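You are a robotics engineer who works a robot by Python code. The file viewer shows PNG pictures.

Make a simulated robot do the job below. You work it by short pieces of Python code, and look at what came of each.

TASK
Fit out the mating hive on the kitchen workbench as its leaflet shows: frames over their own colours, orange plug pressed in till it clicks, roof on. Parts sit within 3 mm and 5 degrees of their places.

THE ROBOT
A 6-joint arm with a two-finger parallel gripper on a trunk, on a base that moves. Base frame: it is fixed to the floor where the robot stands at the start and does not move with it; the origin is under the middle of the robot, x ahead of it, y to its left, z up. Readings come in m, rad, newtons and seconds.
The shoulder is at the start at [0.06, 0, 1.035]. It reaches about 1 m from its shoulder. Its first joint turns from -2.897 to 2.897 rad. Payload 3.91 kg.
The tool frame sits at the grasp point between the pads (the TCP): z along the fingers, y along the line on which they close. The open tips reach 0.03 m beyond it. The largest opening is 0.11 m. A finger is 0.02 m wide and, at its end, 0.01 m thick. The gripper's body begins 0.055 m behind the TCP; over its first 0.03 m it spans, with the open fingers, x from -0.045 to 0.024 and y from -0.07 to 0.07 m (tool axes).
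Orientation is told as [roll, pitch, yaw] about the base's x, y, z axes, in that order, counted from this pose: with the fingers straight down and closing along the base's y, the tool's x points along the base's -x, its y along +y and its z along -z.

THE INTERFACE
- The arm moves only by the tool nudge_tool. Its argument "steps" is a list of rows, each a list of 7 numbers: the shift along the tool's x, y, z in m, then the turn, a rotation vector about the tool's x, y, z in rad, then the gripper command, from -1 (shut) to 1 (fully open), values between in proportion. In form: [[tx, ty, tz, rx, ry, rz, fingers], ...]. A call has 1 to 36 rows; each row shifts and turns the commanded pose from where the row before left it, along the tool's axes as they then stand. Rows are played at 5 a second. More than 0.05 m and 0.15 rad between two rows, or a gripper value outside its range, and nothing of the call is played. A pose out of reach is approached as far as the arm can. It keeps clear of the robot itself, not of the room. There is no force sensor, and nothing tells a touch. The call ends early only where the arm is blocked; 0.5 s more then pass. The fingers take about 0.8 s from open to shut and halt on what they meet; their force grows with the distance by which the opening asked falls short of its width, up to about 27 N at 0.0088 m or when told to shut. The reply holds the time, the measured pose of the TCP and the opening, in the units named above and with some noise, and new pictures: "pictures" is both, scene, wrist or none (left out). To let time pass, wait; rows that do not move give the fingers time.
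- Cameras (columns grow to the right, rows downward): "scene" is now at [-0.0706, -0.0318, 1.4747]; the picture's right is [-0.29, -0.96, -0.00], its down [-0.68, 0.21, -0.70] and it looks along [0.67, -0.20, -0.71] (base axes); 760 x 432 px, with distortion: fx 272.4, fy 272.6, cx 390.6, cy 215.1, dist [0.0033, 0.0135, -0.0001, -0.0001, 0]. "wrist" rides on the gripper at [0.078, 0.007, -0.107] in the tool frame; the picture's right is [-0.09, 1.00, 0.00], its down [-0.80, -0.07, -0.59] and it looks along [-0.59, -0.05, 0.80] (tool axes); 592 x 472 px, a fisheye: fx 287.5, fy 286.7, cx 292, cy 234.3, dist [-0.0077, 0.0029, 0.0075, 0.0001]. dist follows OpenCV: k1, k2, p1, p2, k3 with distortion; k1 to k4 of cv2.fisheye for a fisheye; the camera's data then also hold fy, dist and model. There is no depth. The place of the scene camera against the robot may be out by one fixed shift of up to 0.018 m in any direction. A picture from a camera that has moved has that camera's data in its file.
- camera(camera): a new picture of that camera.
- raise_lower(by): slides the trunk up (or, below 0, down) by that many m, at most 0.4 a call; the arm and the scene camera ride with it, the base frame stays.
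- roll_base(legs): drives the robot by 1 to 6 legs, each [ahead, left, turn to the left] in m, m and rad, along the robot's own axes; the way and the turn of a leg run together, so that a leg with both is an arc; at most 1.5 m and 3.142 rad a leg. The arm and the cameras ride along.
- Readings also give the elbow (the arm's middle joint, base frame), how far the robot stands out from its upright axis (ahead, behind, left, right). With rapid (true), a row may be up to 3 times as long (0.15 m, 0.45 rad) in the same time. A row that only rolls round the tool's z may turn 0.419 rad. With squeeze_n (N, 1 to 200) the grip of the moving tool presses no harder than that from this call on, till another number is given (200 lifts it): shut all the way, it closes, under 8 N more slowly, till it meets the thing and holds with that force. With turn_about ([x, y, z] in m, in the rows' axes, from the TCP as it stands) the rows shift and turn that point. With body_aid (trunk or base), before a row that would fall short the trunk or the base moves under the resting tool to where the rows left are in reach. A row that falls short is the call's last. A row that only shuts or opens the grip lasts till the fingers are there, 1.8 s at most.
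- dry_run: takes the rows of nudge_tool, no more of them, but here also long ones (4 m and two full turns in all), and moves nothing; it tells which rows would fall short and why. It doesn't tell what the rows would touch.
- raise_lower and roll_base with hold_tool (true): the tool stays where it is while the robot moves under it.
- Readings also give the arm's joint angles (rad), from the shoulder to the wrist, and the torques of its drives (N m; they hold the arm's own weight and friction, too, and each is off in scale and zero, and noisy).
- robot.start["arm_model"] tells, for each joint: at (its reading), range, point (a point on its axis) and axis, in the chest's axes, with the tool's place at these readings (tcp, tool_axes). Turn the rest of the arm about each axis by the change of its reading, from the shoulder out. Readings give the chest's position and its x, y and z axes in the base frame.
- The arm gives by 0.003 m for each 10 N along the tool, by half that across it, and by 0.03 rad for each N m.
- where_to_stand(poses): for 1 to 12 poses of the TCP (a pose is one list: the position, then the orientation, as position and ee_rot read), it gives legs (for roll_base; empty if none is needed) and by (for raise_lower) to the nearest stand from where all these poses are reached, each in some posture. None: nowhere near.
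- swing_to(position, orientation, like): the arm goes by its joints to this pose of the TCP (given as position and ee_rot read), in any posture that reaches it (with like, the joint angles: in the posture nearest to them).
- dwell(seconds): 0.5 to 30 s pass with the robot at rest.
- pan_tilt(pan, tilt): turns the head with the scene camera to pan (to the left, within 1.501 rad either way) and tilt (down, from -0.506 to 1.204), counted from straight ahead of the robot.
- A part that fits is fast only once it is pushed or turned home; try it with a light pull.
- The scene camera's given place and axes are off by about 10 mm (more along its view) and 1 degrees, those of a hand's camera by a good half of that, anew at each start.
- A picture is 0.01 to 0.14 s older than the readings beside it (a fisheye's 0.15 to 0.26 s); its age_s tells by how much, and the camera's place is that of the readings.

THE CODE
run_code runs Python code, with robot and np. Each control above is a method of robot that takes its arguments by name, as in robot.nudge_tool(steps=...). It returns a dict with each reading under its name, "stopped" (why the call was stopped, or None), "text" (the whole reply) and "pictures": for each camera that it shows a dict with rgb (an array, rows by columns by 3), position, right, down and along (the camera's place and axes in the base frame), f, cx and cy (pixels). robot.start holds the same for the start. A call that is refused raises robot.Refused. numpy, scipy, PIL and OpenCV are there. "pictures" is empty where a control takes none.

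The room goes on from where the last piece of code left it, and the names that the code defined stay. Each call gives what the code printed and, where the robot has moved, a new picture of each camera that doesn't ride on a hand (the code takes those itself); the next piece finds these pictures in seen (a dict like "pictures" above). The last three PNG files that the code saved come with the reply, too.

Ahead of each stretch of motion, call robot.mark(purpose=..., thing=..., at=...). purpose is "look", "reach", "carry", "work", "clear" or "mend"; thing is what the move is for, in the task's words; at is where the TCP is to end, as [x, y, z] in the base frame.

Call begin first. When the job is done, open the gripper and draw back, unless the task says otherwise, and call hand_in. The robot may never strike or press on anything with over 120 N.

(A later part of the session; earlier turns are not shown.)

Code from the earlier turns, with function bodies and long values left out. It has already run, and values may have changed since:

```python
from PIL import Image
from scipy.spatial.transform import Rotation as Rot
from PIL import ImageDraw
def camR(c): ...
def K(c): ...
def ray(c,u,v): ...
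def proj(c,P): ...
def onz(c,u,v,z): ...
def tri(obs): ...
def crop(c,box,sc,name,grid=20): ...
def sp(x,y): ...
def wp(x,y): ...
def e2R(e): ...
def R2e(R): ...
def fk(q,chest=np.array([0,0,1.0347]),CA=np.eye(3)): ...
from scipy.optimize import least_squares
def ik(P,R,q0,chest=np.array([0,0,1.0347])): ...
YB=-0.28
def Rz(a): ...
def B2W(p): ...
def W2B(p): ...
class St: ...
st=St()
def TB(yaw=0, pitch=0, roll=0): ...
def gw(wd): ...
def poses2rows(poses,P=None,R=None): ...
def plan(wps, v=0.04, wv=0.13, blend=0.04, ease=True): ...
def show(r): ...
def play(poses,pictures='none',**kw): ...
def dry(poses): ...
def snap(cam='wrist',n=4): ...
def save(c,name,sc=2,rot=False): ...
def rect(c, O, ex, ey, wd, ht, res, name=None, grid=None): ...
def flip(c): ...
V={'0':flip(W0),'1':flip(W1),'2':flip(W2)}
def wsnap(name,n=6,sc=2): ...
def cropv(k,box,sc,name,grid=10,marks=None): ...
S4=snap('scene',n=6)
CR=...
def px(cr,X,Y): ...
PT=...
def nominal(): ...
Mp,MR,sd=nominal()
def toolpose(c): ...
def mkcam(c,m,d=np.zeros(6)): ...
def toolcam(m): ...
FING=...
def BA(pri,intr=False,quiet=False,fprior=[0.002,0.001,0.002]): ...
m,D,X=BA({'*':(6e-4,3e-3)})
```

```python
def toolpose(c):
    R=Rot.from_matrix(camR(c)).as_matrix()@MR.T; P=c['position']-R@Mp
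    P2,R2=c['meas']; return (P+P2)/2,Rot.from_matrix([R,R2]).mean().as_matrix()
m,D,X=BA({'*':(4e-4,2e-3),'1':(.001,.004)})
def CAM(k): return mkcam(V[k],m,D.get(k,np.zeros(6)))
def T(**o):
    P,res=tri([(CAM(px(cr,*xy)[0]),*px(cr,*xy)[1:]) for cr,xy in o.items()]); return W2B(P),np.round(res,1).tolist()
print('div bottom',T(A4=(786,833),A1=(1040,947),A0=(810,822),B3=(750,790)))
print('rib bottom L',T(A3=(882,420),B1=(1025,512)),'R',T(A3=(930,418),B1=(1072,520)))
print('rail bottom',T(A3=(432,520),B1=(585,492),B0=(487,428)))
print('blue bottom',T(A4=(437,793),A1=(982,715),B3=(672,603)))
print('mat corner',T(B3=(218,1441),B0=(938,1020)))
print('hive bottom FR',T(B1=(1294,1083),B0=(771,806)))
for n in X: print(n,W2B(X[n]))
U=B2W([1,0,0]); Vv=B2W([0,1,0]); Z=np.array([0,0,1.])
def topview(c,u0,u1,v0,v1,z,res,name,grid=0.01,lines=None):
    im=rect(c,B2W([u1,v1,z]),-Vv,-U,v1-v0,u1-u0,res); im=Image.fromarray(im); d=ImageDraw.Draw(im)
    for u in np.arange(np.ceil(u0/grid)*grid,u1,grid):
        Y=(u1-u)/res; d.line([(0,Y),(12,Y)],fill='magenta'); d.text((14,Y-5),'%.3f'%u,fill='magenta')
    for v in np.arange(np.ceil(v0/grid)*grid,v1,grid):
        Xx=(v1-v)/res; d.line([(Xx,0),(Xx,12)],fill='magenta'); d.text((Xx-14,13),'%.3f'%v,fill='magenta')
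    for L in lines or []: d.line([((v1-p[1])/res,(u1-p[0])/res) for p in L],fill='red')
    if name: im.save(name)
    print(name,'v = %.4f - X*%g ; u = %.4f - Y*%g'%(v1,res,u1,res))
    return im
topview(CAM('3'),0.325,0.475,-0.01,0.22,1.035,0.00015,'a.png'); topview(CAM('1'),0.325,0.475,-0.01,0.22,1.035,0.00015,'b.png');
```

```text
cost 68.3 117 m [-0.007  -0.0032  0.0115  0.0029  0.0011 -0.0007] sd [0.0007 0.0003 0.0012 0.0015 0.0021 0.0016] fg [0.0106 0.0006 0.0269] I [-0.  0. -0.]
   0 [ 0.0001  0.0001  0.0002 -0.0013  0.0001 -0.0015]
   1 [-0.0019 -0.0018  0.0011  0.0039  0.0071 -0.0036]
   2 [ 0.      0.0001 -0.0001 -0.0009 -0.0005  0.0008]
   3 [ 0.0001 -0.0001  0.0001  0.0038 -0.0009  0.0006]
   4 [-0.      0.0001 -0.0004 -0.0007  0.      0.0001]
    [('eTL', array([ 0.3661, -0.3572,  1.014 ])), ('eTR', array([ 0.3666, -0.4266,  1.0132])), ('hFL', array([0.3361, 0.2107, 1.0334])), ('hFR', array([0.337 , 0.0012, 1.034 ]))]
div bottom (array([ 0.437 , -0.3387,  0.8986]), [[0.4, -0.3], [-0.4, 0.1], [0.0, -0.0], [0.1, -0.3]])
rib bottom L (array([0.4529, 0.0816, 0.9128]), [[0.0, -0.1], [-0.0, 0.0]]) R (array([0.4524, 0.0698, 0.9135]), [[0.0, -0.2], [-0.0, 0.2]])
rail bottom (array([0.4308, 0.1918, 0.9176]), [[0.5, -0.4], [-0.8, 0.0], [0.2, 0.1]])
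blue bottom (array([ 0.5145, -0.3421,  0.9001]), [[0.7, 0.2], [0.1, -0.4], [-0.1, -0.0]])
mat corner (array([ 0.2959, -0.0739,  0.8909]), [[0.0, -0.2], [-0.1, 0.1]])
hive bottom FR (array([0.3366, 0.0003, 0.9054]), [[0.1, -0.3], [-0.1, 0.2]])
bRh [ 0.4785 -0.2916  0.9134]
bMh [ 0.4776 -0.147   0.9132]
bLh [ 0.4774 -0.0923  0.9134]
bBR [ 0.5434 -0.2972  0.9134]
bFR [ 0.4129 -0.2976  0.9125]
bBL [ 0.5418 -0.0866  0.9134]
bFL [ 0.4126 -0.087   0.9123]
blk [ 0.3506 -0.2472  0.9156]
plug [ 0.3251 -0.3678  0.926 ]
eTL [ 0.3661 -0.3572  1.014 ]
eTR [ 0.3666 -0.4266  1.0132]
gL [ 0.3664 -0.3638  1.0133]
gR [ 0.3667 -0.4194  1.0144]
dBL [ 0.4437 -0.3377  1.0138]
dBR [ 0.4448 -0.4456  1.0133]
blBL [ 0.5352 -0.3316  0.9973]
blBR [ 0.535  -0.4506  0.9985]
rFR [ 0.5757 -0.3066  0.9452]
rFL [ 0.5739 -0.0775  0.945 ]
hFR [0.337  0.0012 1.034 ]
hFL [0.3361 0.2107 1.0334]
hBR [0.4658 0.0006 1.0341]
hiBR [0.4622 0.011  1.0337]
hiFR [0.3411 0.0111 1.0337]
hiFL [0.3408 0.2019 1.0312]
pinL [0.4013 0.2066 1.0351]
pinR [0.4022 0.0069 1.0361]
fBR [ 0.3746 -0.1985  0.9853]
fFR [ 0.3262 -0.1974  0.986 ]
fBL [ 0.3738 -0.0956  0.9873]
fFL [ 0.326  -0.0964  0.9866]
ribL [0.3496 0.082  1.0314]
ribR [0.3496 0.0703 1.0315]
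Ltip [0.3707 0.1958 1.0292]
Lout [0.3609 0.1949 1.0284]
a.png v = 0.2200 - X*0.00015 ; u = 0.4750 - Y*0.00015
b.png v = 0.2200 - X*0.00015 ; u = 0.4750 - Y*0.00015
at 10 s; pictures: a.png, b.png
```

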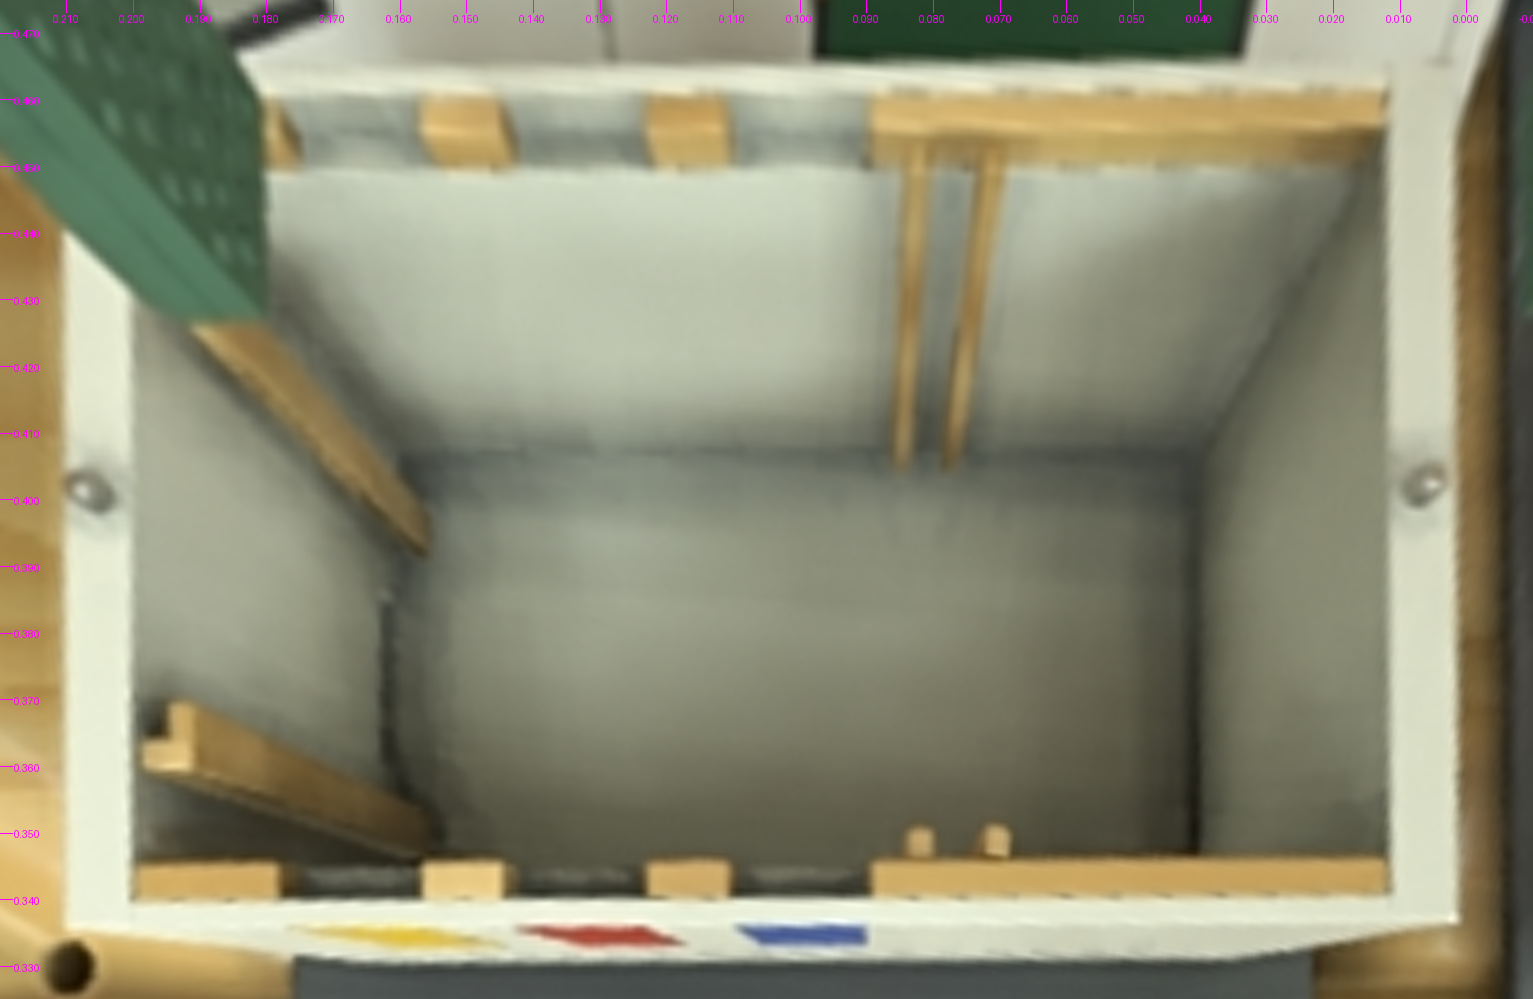

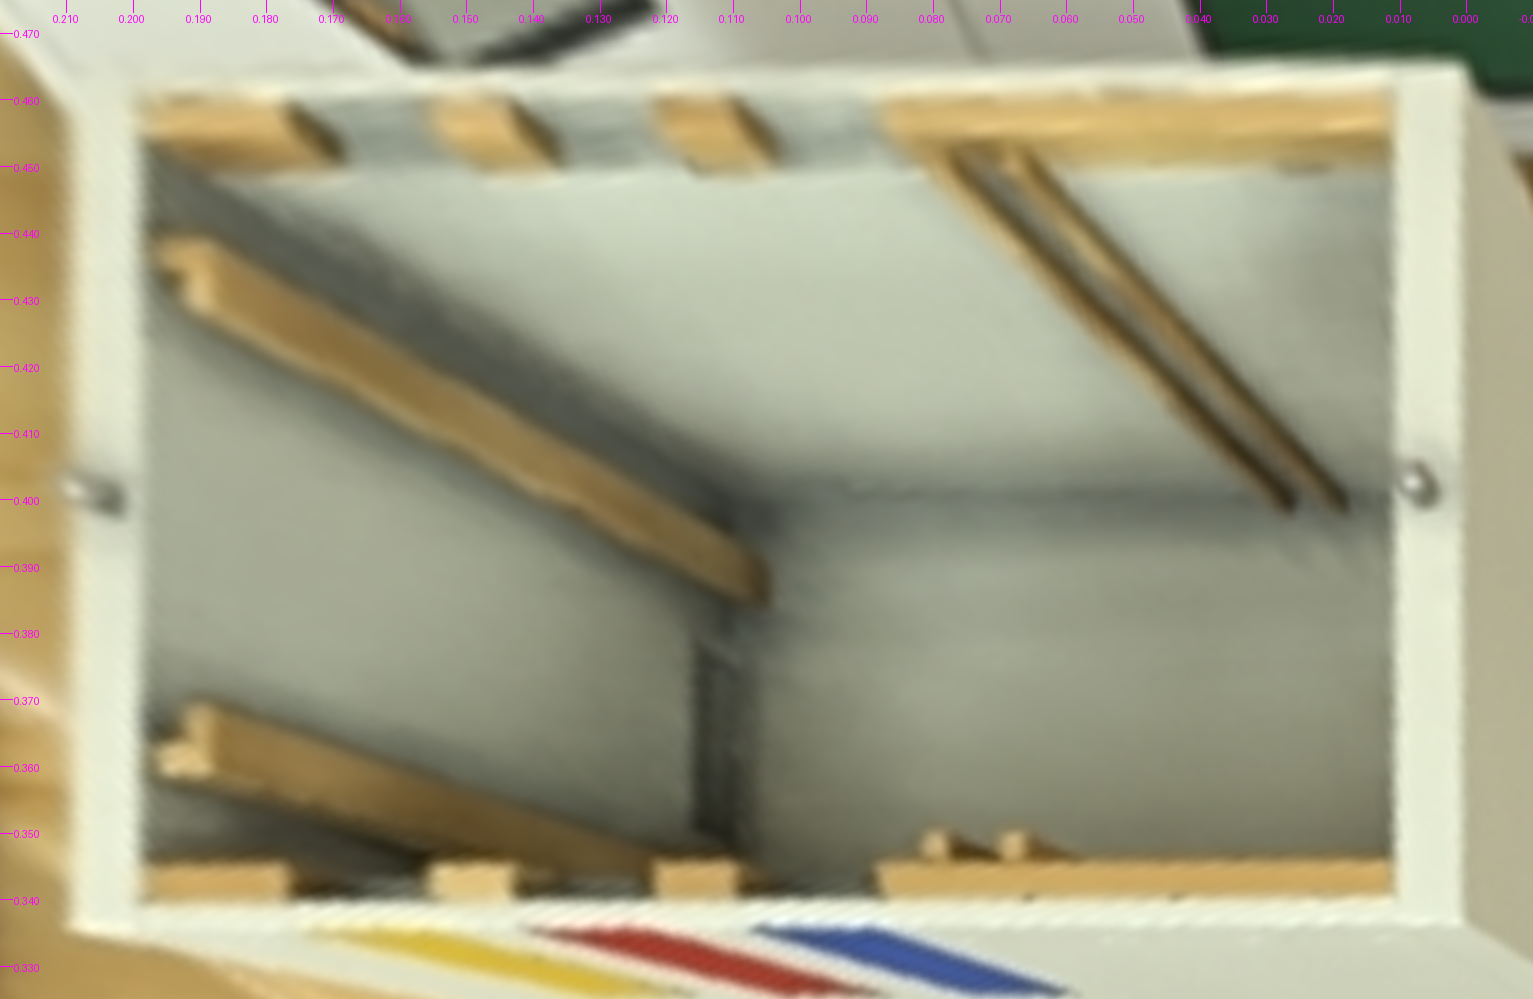

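```python
YH=0.005
def rel(k,Pt,Rt):
    # commanded pose that brings the true tool to (Pt,Rt), from the offset seen in view k
    P,R=CAM(k)['tool']; Pc,Rc=V[k]['cmd']
    return Pt+(Pc-P), (Rc@R.T)@Rt
def grip(g,**kw): return play([(st.P,st.R,g)],**kw)
Pt=(X['eTL']+X['eTR'])/2; Pt[2]=1.0137+0.03-0.014
P,R=rel('4',Pt,TB(-np.pi/2+YH)); print(W2B(P),R2e(Rz(-YB)@R))
p=plan([(np.r_[P[:2],P[2]+0.03],R,gw(0.028)),(P,R,gw(0.024))],v=0.02,blend=0.015)
robot.mark(purpose='reach',thing='excluder',at=list(map(float,P)))
play(p); c=wsnap('5'); cropv('5',(200,160,400,440),5,'a.png');
tc=toolcam(m)
print(proj(tc,[[0.035,0,0.016],[-0.035,0,0.016],[0.035,0,0.131]]))
```

```text
[ 0.3654 -0.3916  1.0294] [-0.0006  0.0037 -1.5652]
t 12.9 stop None B [ 0.3637 -0.3904  1.0299] eul [ 0.003  0.005 -1.563] w 0.0242 errB mm [-1.7  1.2  0.5] rot err [ 0.0013 -0.0036  0.0022]
   q [1.077, 0.578, 0.0, 1.393, 0.007, 1.171, 0.763] tau [0.47, -18.7, 1.31, -8.73, -0.95, 0.14, -0.05] chest [-0.0014, -0.0012, 1.0353]
a.png px = 200 + X/5 - .5, 160 + Y/5 - .5
[[296.3769 329.4193]
 [285.5108 201.997 ]
 [297.1275 373.4782]]
at 13 s; pictures: scene, w.png, a.png
```

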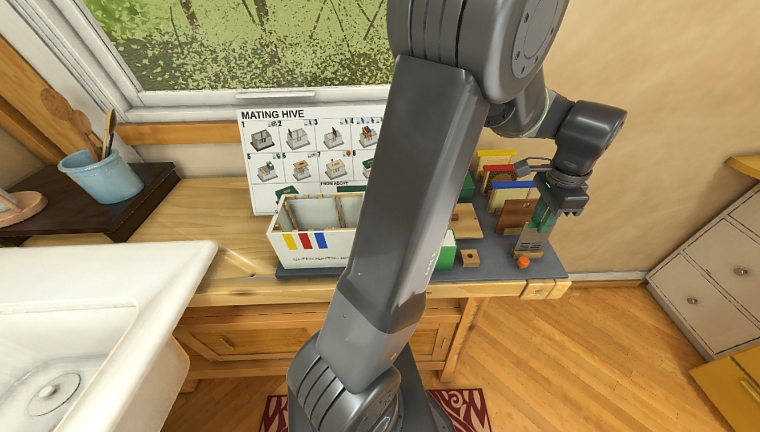

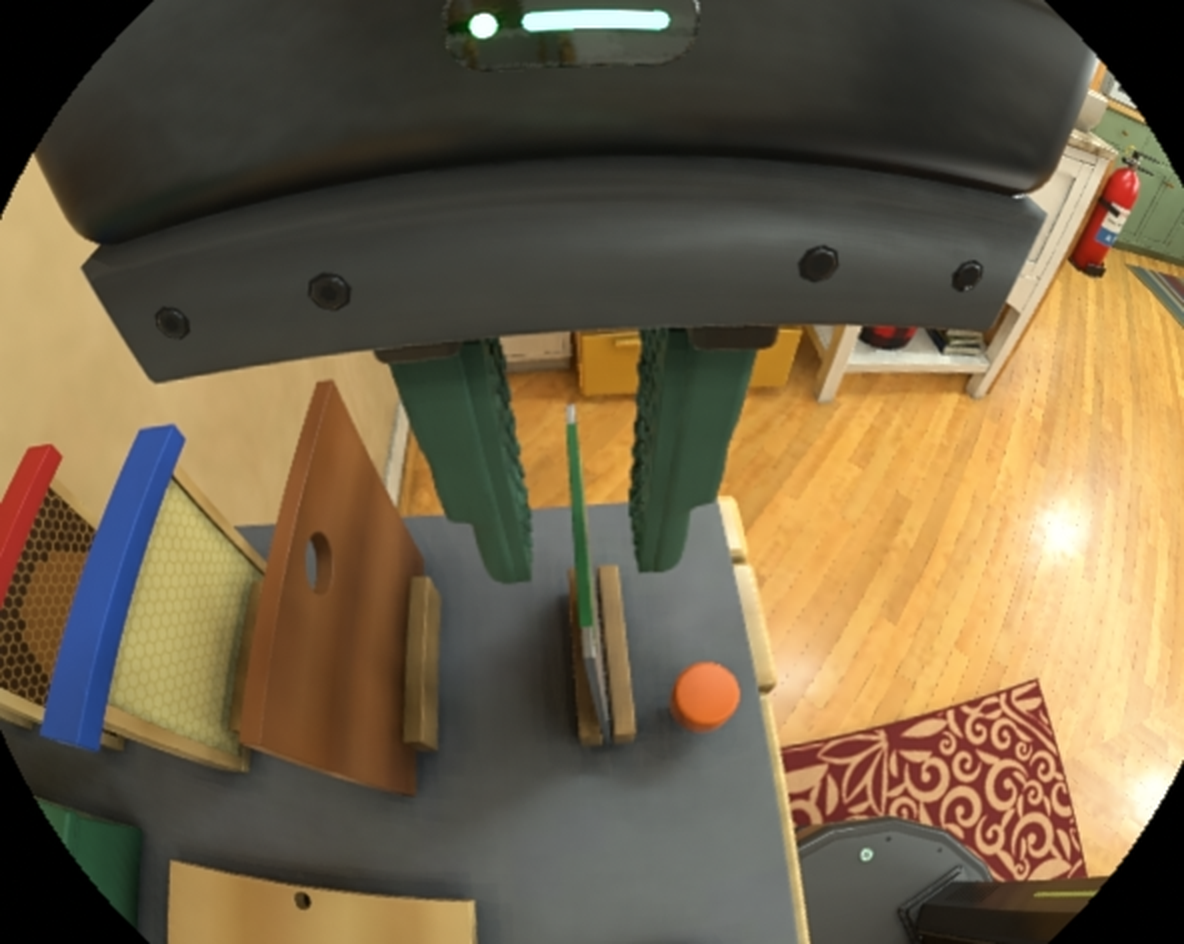

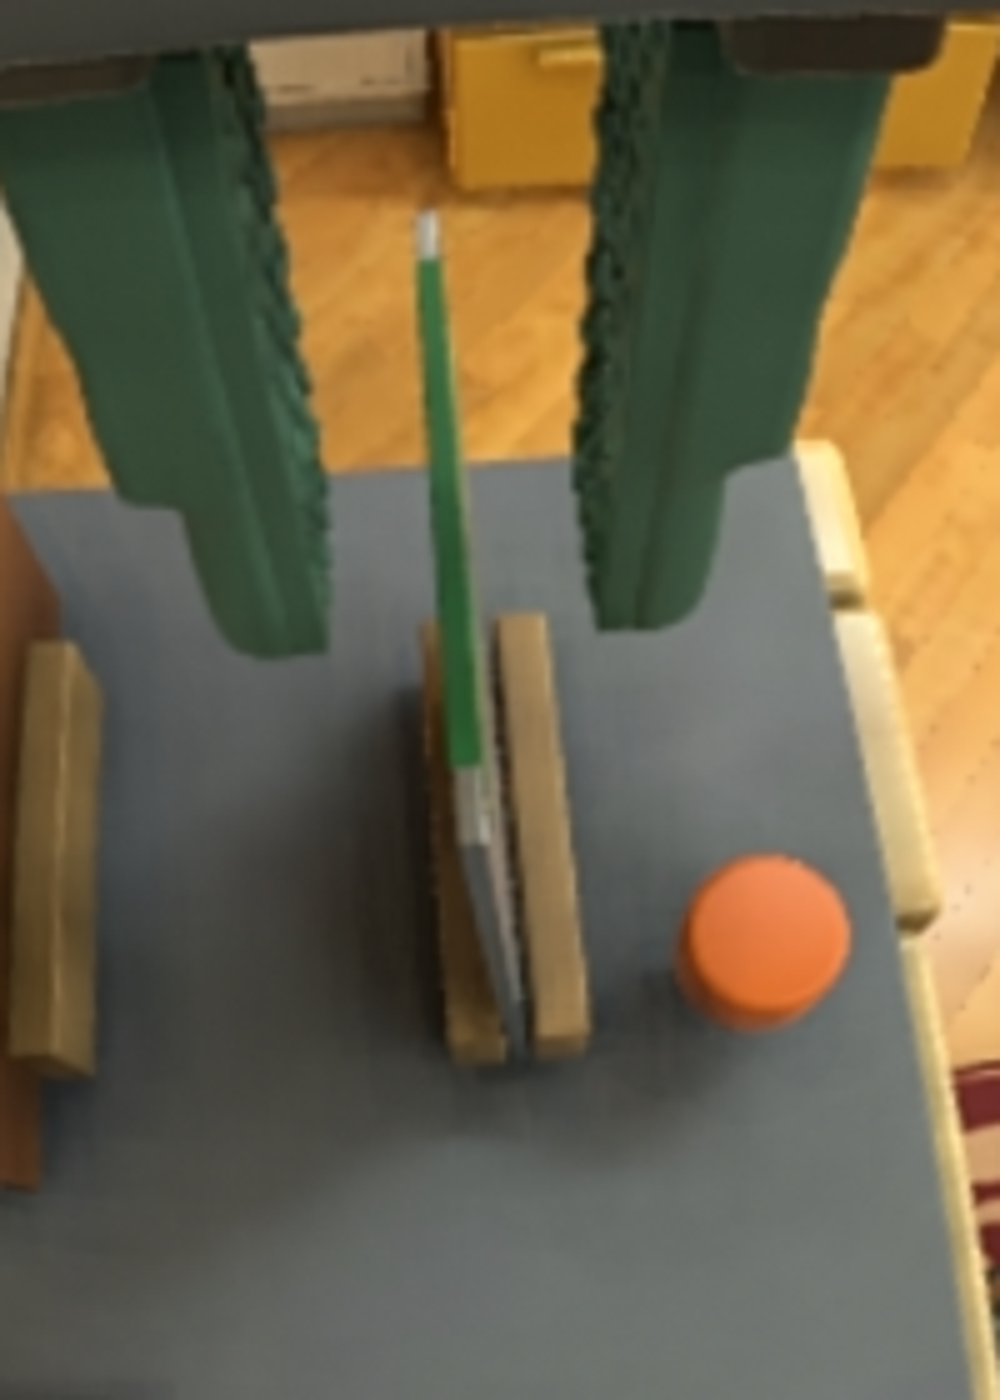

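```python
CR['A5']=('5',200,160,5); CR['F5']=('5',0,0,2)
PT['eTL']['A5']=(474,842); PT['eTR']['A5']=(428,210); PT['gL']['A5']=(466,767); PT['gR']['A5']=(429,260); PT['plug']['A5']=(769,932)
PT['bRh']['F5']=(303,901); PT['bBR']['F5']=(171,861.5); PT['bFR']['F5']=(474,902); PT['dBL']['F5']=(241,741); PT['dBR']['F5']=(317,382); PT['blBL']['F5']=(42,736); PT['blBR']['F5']=(140,431)
FING+=[(0.0242,1,px('A5',329,652)),(0.0242,-1,px('A5',597,631))]
m,D,X=BA({'*':(4e-4,2e-3),'1':(.001,.004)})
c=CAM('5'); print('tool',W2B(c['tool'][0]))
for xy in [(503,1040),(537,1037),(497,617)]: print(W2B(onz(c,*px('A5',*xy)[1:],0.919)))
print('bottom',W2B(onz(c,*px('A5',516,1050)[1:],0.899)))
```

```text
cost 82.4 145 m [-0.007  -0.0032  0.0114  0.0021  0.0011 -0.0002] sd [0.0006 0.0002 0.0012 0.0014 0.0018 0.0015] fg [0.0105 0.0007 0.0271] I [-0.  0.  0.]
   0 [ 0.0001  0.0001  0.0001 -0.0018  0.0005 -0.0019]
   1 [-0.0017 -0.0016  0.0012  0.0042  0.0078 -0.0037]
   2 [ 0.      0.     -0.     -0.0007 -0.0004  0.0007]
   3 [ 0.0001 -0.      0.0001  0.0036 -0.0006  0.0001]
   4 [-0.0003  0.0002 -0.0005  0.0006  0.0018 -0.0004]
   5 [ 0.0003 -0.0001  0.0001 -0.0014 -0.0031  0.0018]
    [('eTL', array([ 0.366 , -0.3571,  1.0135])), ('eTR', array([ 0.366 , -0.426 ,  1.0142])), ('hFL', array([0.336 , 0.2106, 1.0342])), ('hFR', array([0.3369, 0.0015, 1.0343]))]
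tool [ 0.3654 -0.3912  1.0299]
[ 0.3636 -0.3569  0.919 ]
[ 0.3587 -0.3569  0.919 ]
[ 0.3588 -0.4256  0.919 ]
bottom [ 0.3614 -0.3586  0.899 ]
at 13 s; pictures: none, as the robot has not moved
```

```python
P=st.P+B2W([-0.004,-0.0004,0]); R=st.R
play([(P,R,gw(0.014)),(P,R,-1.0)])
c=wsnap('6'); cropv('6',(230,160,370,400),5,'a.png')
robot.mark(purpose='carry',thing='excluder',at=list(map(float,B2W([0.4014,0.1988,1.07]))))
p=plan([(st.P+[0,0,0.05],st.R,-1.0)],v=0.025)
play(p); c=wsnap('7'); cropv('7',(230,160,370,400),5,'b.png');
```

```text
t 13.6 stop None B [ 0.3629 -0.3904  1.0301] eul [ 0.003  0.007 -1.563] w 0.0014 errB mm [1.5 1.6 0.7] rot err [ 0.0033 -0.0036  0.0022]
   q [1.082, 0.574, 0.0, 1.398, 0.007, 1.171, 0.757] tau [0.71, -18.27, 1.39, -8.64, -1.01, 0.06, -0.08] chest [-0.0014, -0.0012, 1.0353]
a.png px = 230 + X/5 - .5, 160 + Y/5 - .5
t 14.9 stop None B [ 0.3609 -0.3898  1.0797] eul [ 0.003  0.005 -1.563] w 0.0013 errB mm [-0.5  2.2  0.3] rot err [ 0.0013 -0.0036  0.0022]
   q [1.082, 0.518, 0.0, 1.33, 0.007, 1.295, 0.757] tau [0.76, -17.78, 1.27, -8.74, -1.01, -0.02, -0.12] chest [-0.0014, -0.0012, 1.0353]
b.png px = 230 + X/5 - .5, 160 + Y/5 - .5
at 15 s; pictures: scene, a.png, w.png, b.png
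```

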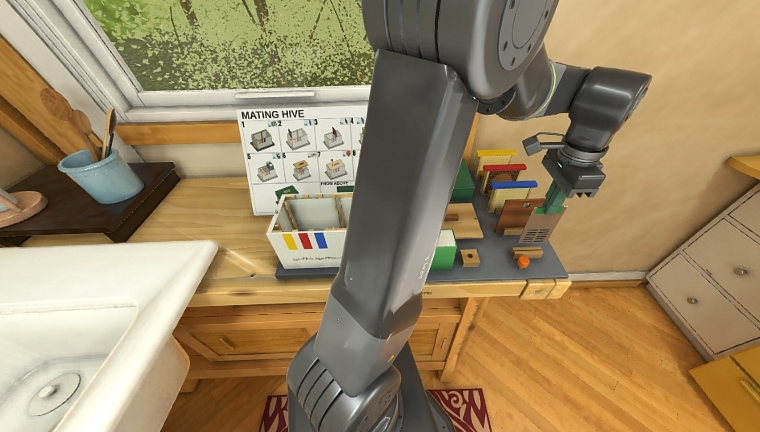

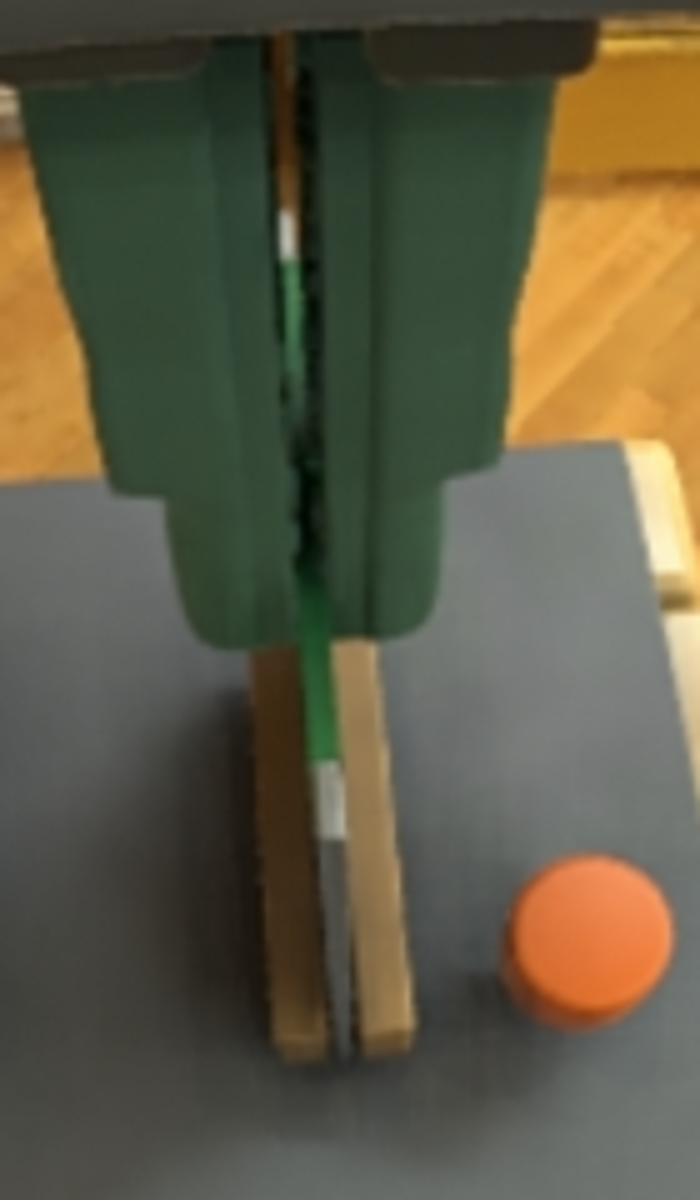

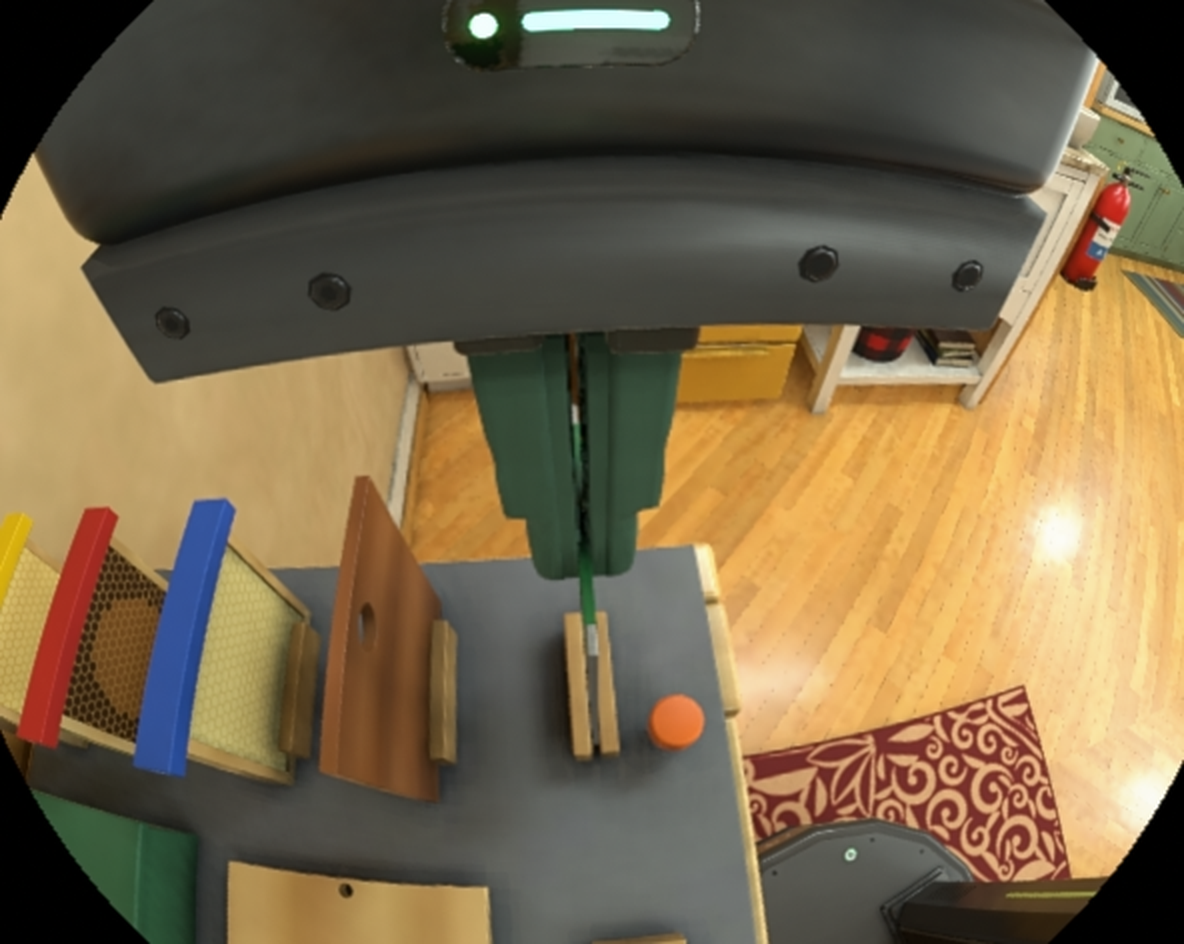

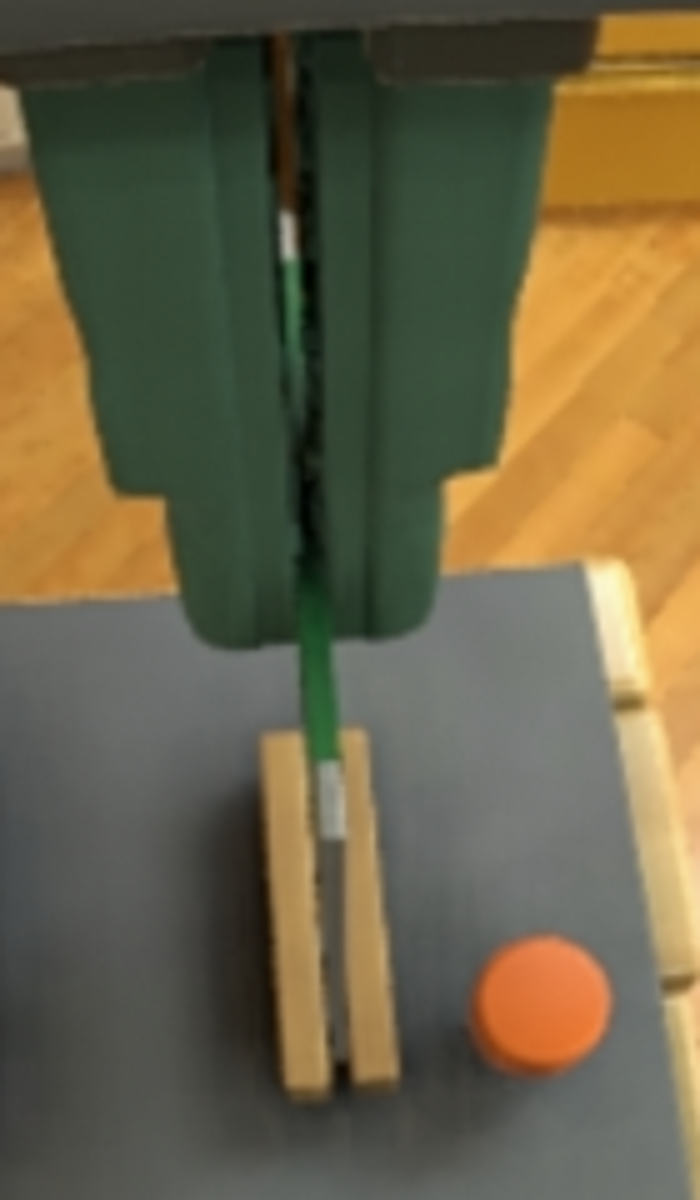

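```python
R=TB(YH)
p=plan([(B2W([0.366,-0.345,1.19]),TB(-1.3),-1),(B2W([0.400,0.16,1.192]),R,-1),(B2W([0.4005,0.198,1.172]),R,-1)],blend=0.05)
print(len(p)); print(np.array([W2B(x[0]) for x in p]))
play(p); c=wsnap('8',sc=2); cropv('8',(250,270,400,400),10,'a.png');
```

```text
19
[[ 0.3621 -0.3846  1.0968]
 [ 0.3636 -0.3697  1.1318]
 [ 0.3651 -0.353   1.164 ]
 [ 0.3671 -0.328   1.1837]
 [ 0.3694 -0.2943  1.1902]
 [ 0.372  -0.2563  1.1904]
 [ 0.3745 -0.2184  1.1905]
 [ 0.3771 -0.1804  1.1907]
 [ 0.3796 -0.1425  1.1908]
 [ 0.3822 -0.1045  1.191 ]
 [ 0.3847 -0.0666  1.1911]
 [ 0.3873 -0.0286  1.1913]
 [ 0.3899  0.0093  1.1914]
 [ 0.3924  0.0473  1.1916]
 [ 0.395   0.0852  1.1917]
 [ 0.3975  0.1232  1.1919]
 [ 0.3997  0.1604  1.1892]
 [ 0.4003  0.1862  1.1782]
 [ 0.4005  0.198   1.172 ]]
t 19.7 stop None B [0.399  0.1987 1.172 ] eul [ 0.003  0.002 -0.   ] w 0.0013 errB mm [-1.5  0.7  0. ] rot err [ 0.003  0.002 -0.005]
   q [-0.377, 0.182, 0.0, 1.497, 0.002, 1.463, 0.654] tau [1.2, -10.73, 1.23, -9.25, -0.98, 0.02, -0.12] chest [0.0016, 0.0011, 1.0358]
a.png px = 250 + X/10 - .5, 270 + Y/10 - .5
at 20 s; pictures: scene, w.png, a.png
```

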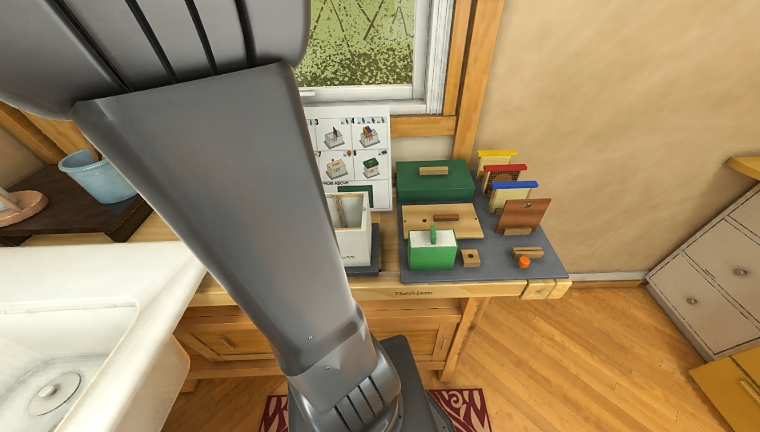

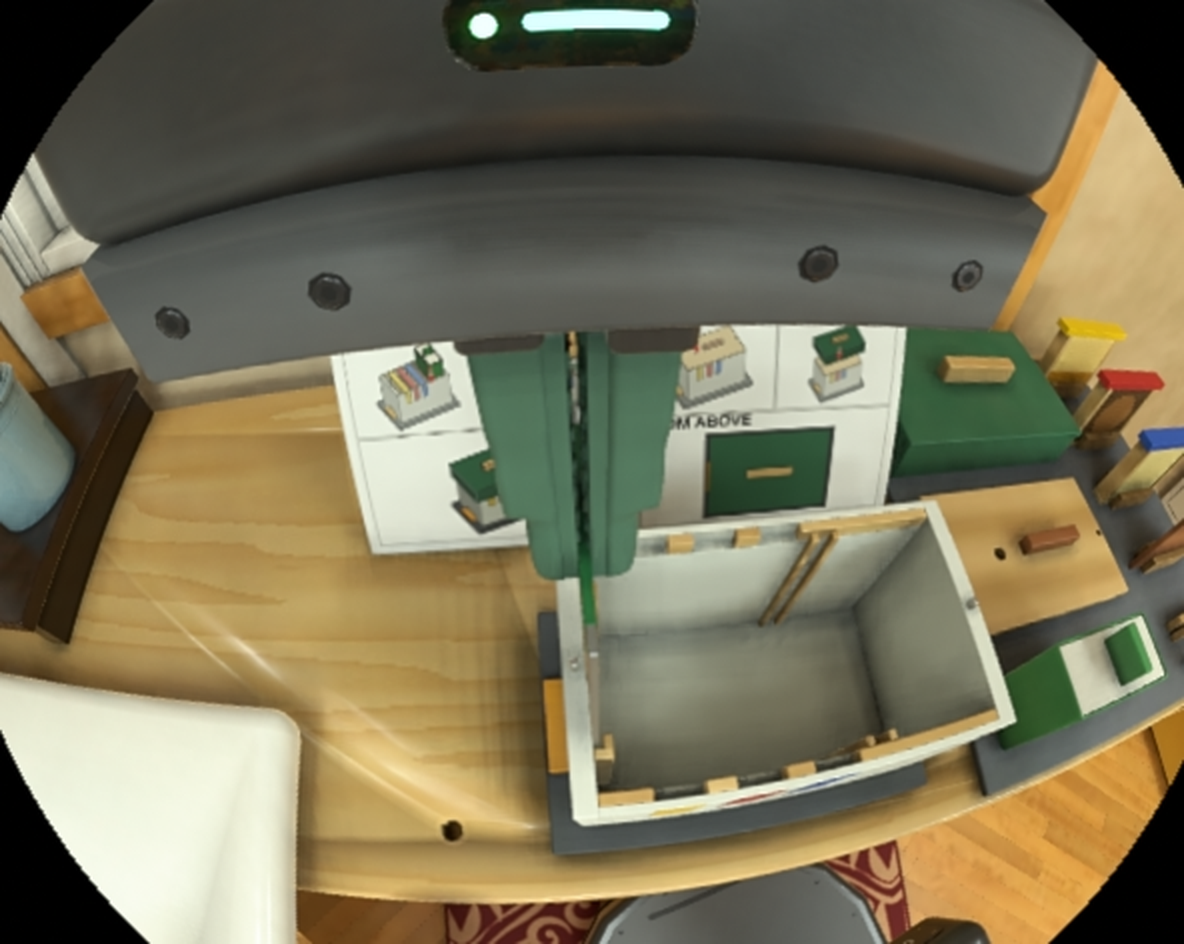

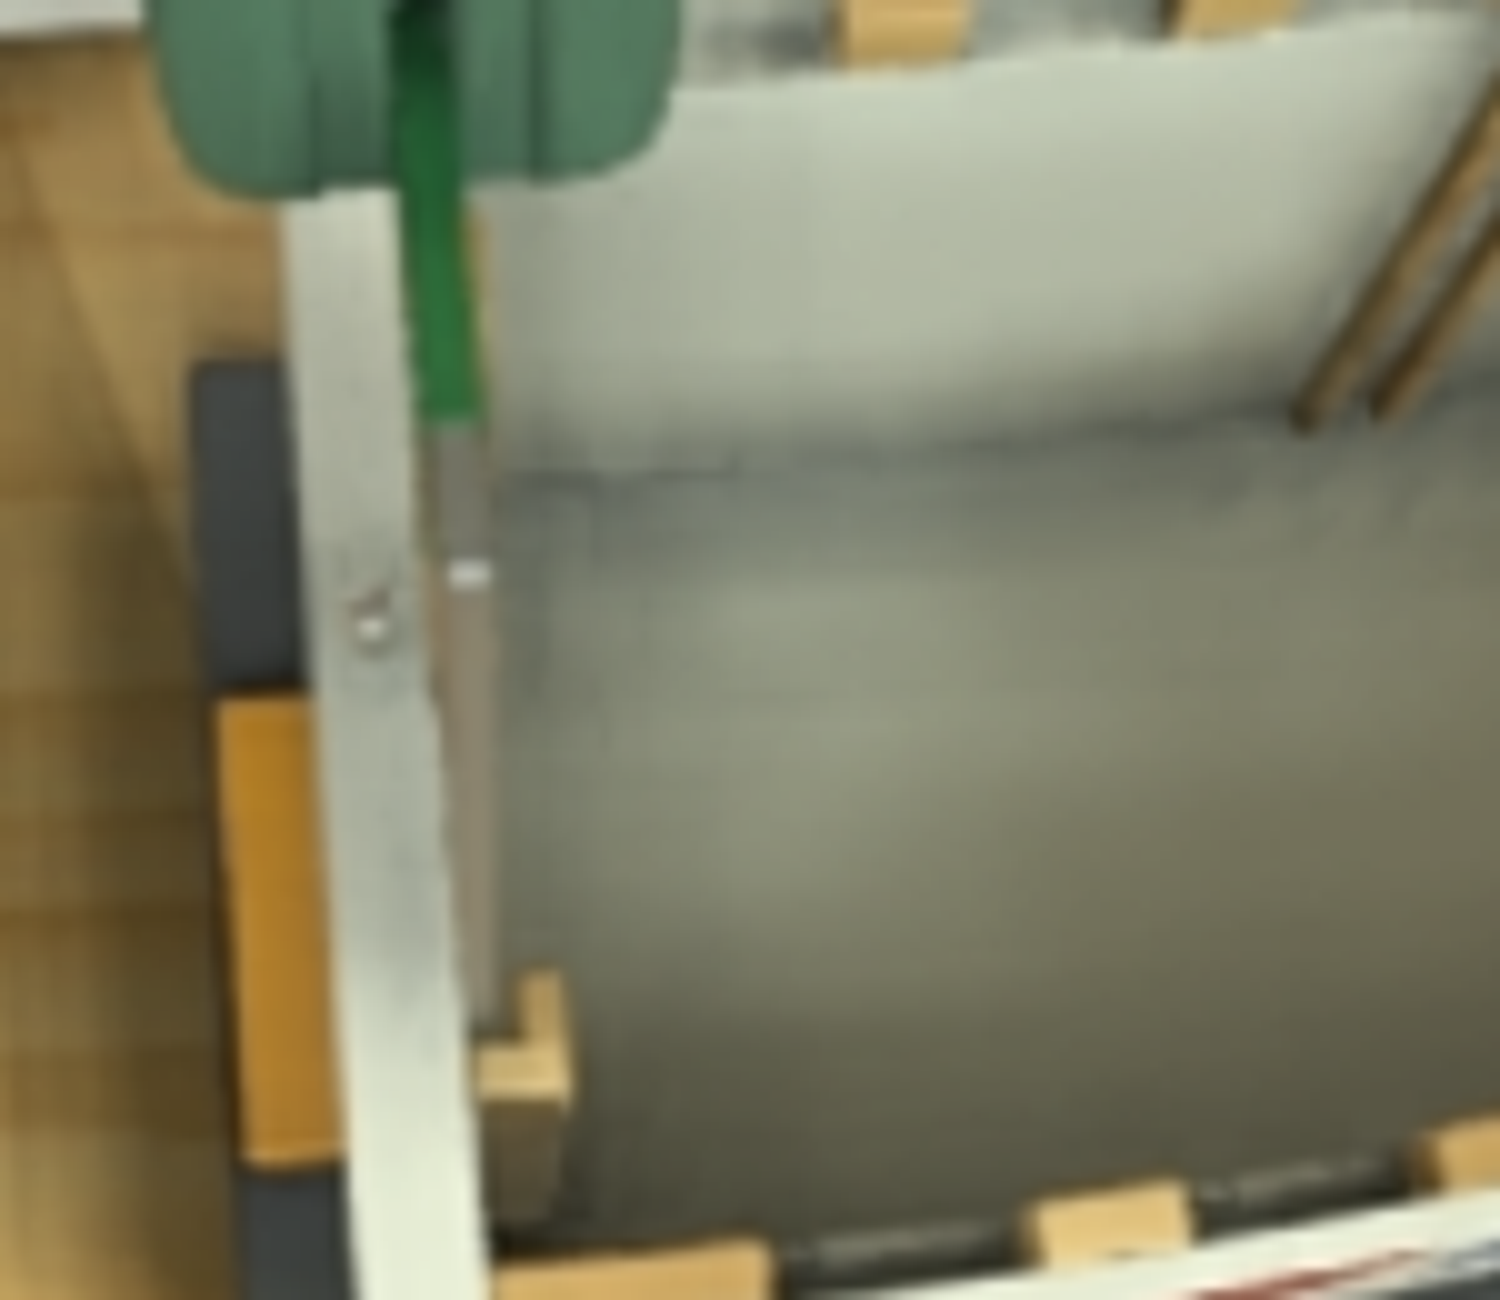

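```python
c=wsnap('8',n=12)
cropv('8',(270,235,520,430),6,'a.png'); cropv('8',(440,150,592,410),6,'b.png'); 
im=cropv('8',(280,350,320,415),24,'c.png')
g=V['8']['rgb'].astype(float)
for y in range(358,380,2): print(y,np.round(g[y,293:309].mean(1)).astype(int))
```

```text
a.png px = 270 + X/6 - .5, 235 + Y/6 - .5
b.png px = 440 + X/6 - .5, 150 + Y/6 - .5
c.png px = 280 + X/24 - .5, 350 + Y/24 - .5
358 [171 168 139 126 128 127 116 107 105 106 106 106 108 110 111 113]
360 [171 171 140 125 128 126 114 104 102 104 104 104 106 106 108 109]
362 [170 172 147 131 128 126 113 102 100 101 100 100 102 103 104 106]
364 [172 178 156 136 129 126 112 100 100 102 101 101 101 101 103 104]
366 [179 183 155 133 129 126 110  97  94  94  94  94  98  98 100 102]
368 [189 194 172 143 130 127 109  92  94 114 131 133 130 104  96  99]
370 [195 197 187 153 124 120 103  89  91 114 134 135 133 109  96  93]
372 [199 203 194 145  96  90  84  80  81 111 139 141 139 115  94  87]
374 [200 207 202 151 100 108 115 113 114 131 151 159 157 129  94  82]
376 [207 211 209 165 129 153 162 162 163 164 168 174 173 144  96  75]
378 [213 214 211 173 142 161 169 171 174 178 181 184 181 161 102  73]
at 20 s; pictures: a.png, b.png, c.png
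```

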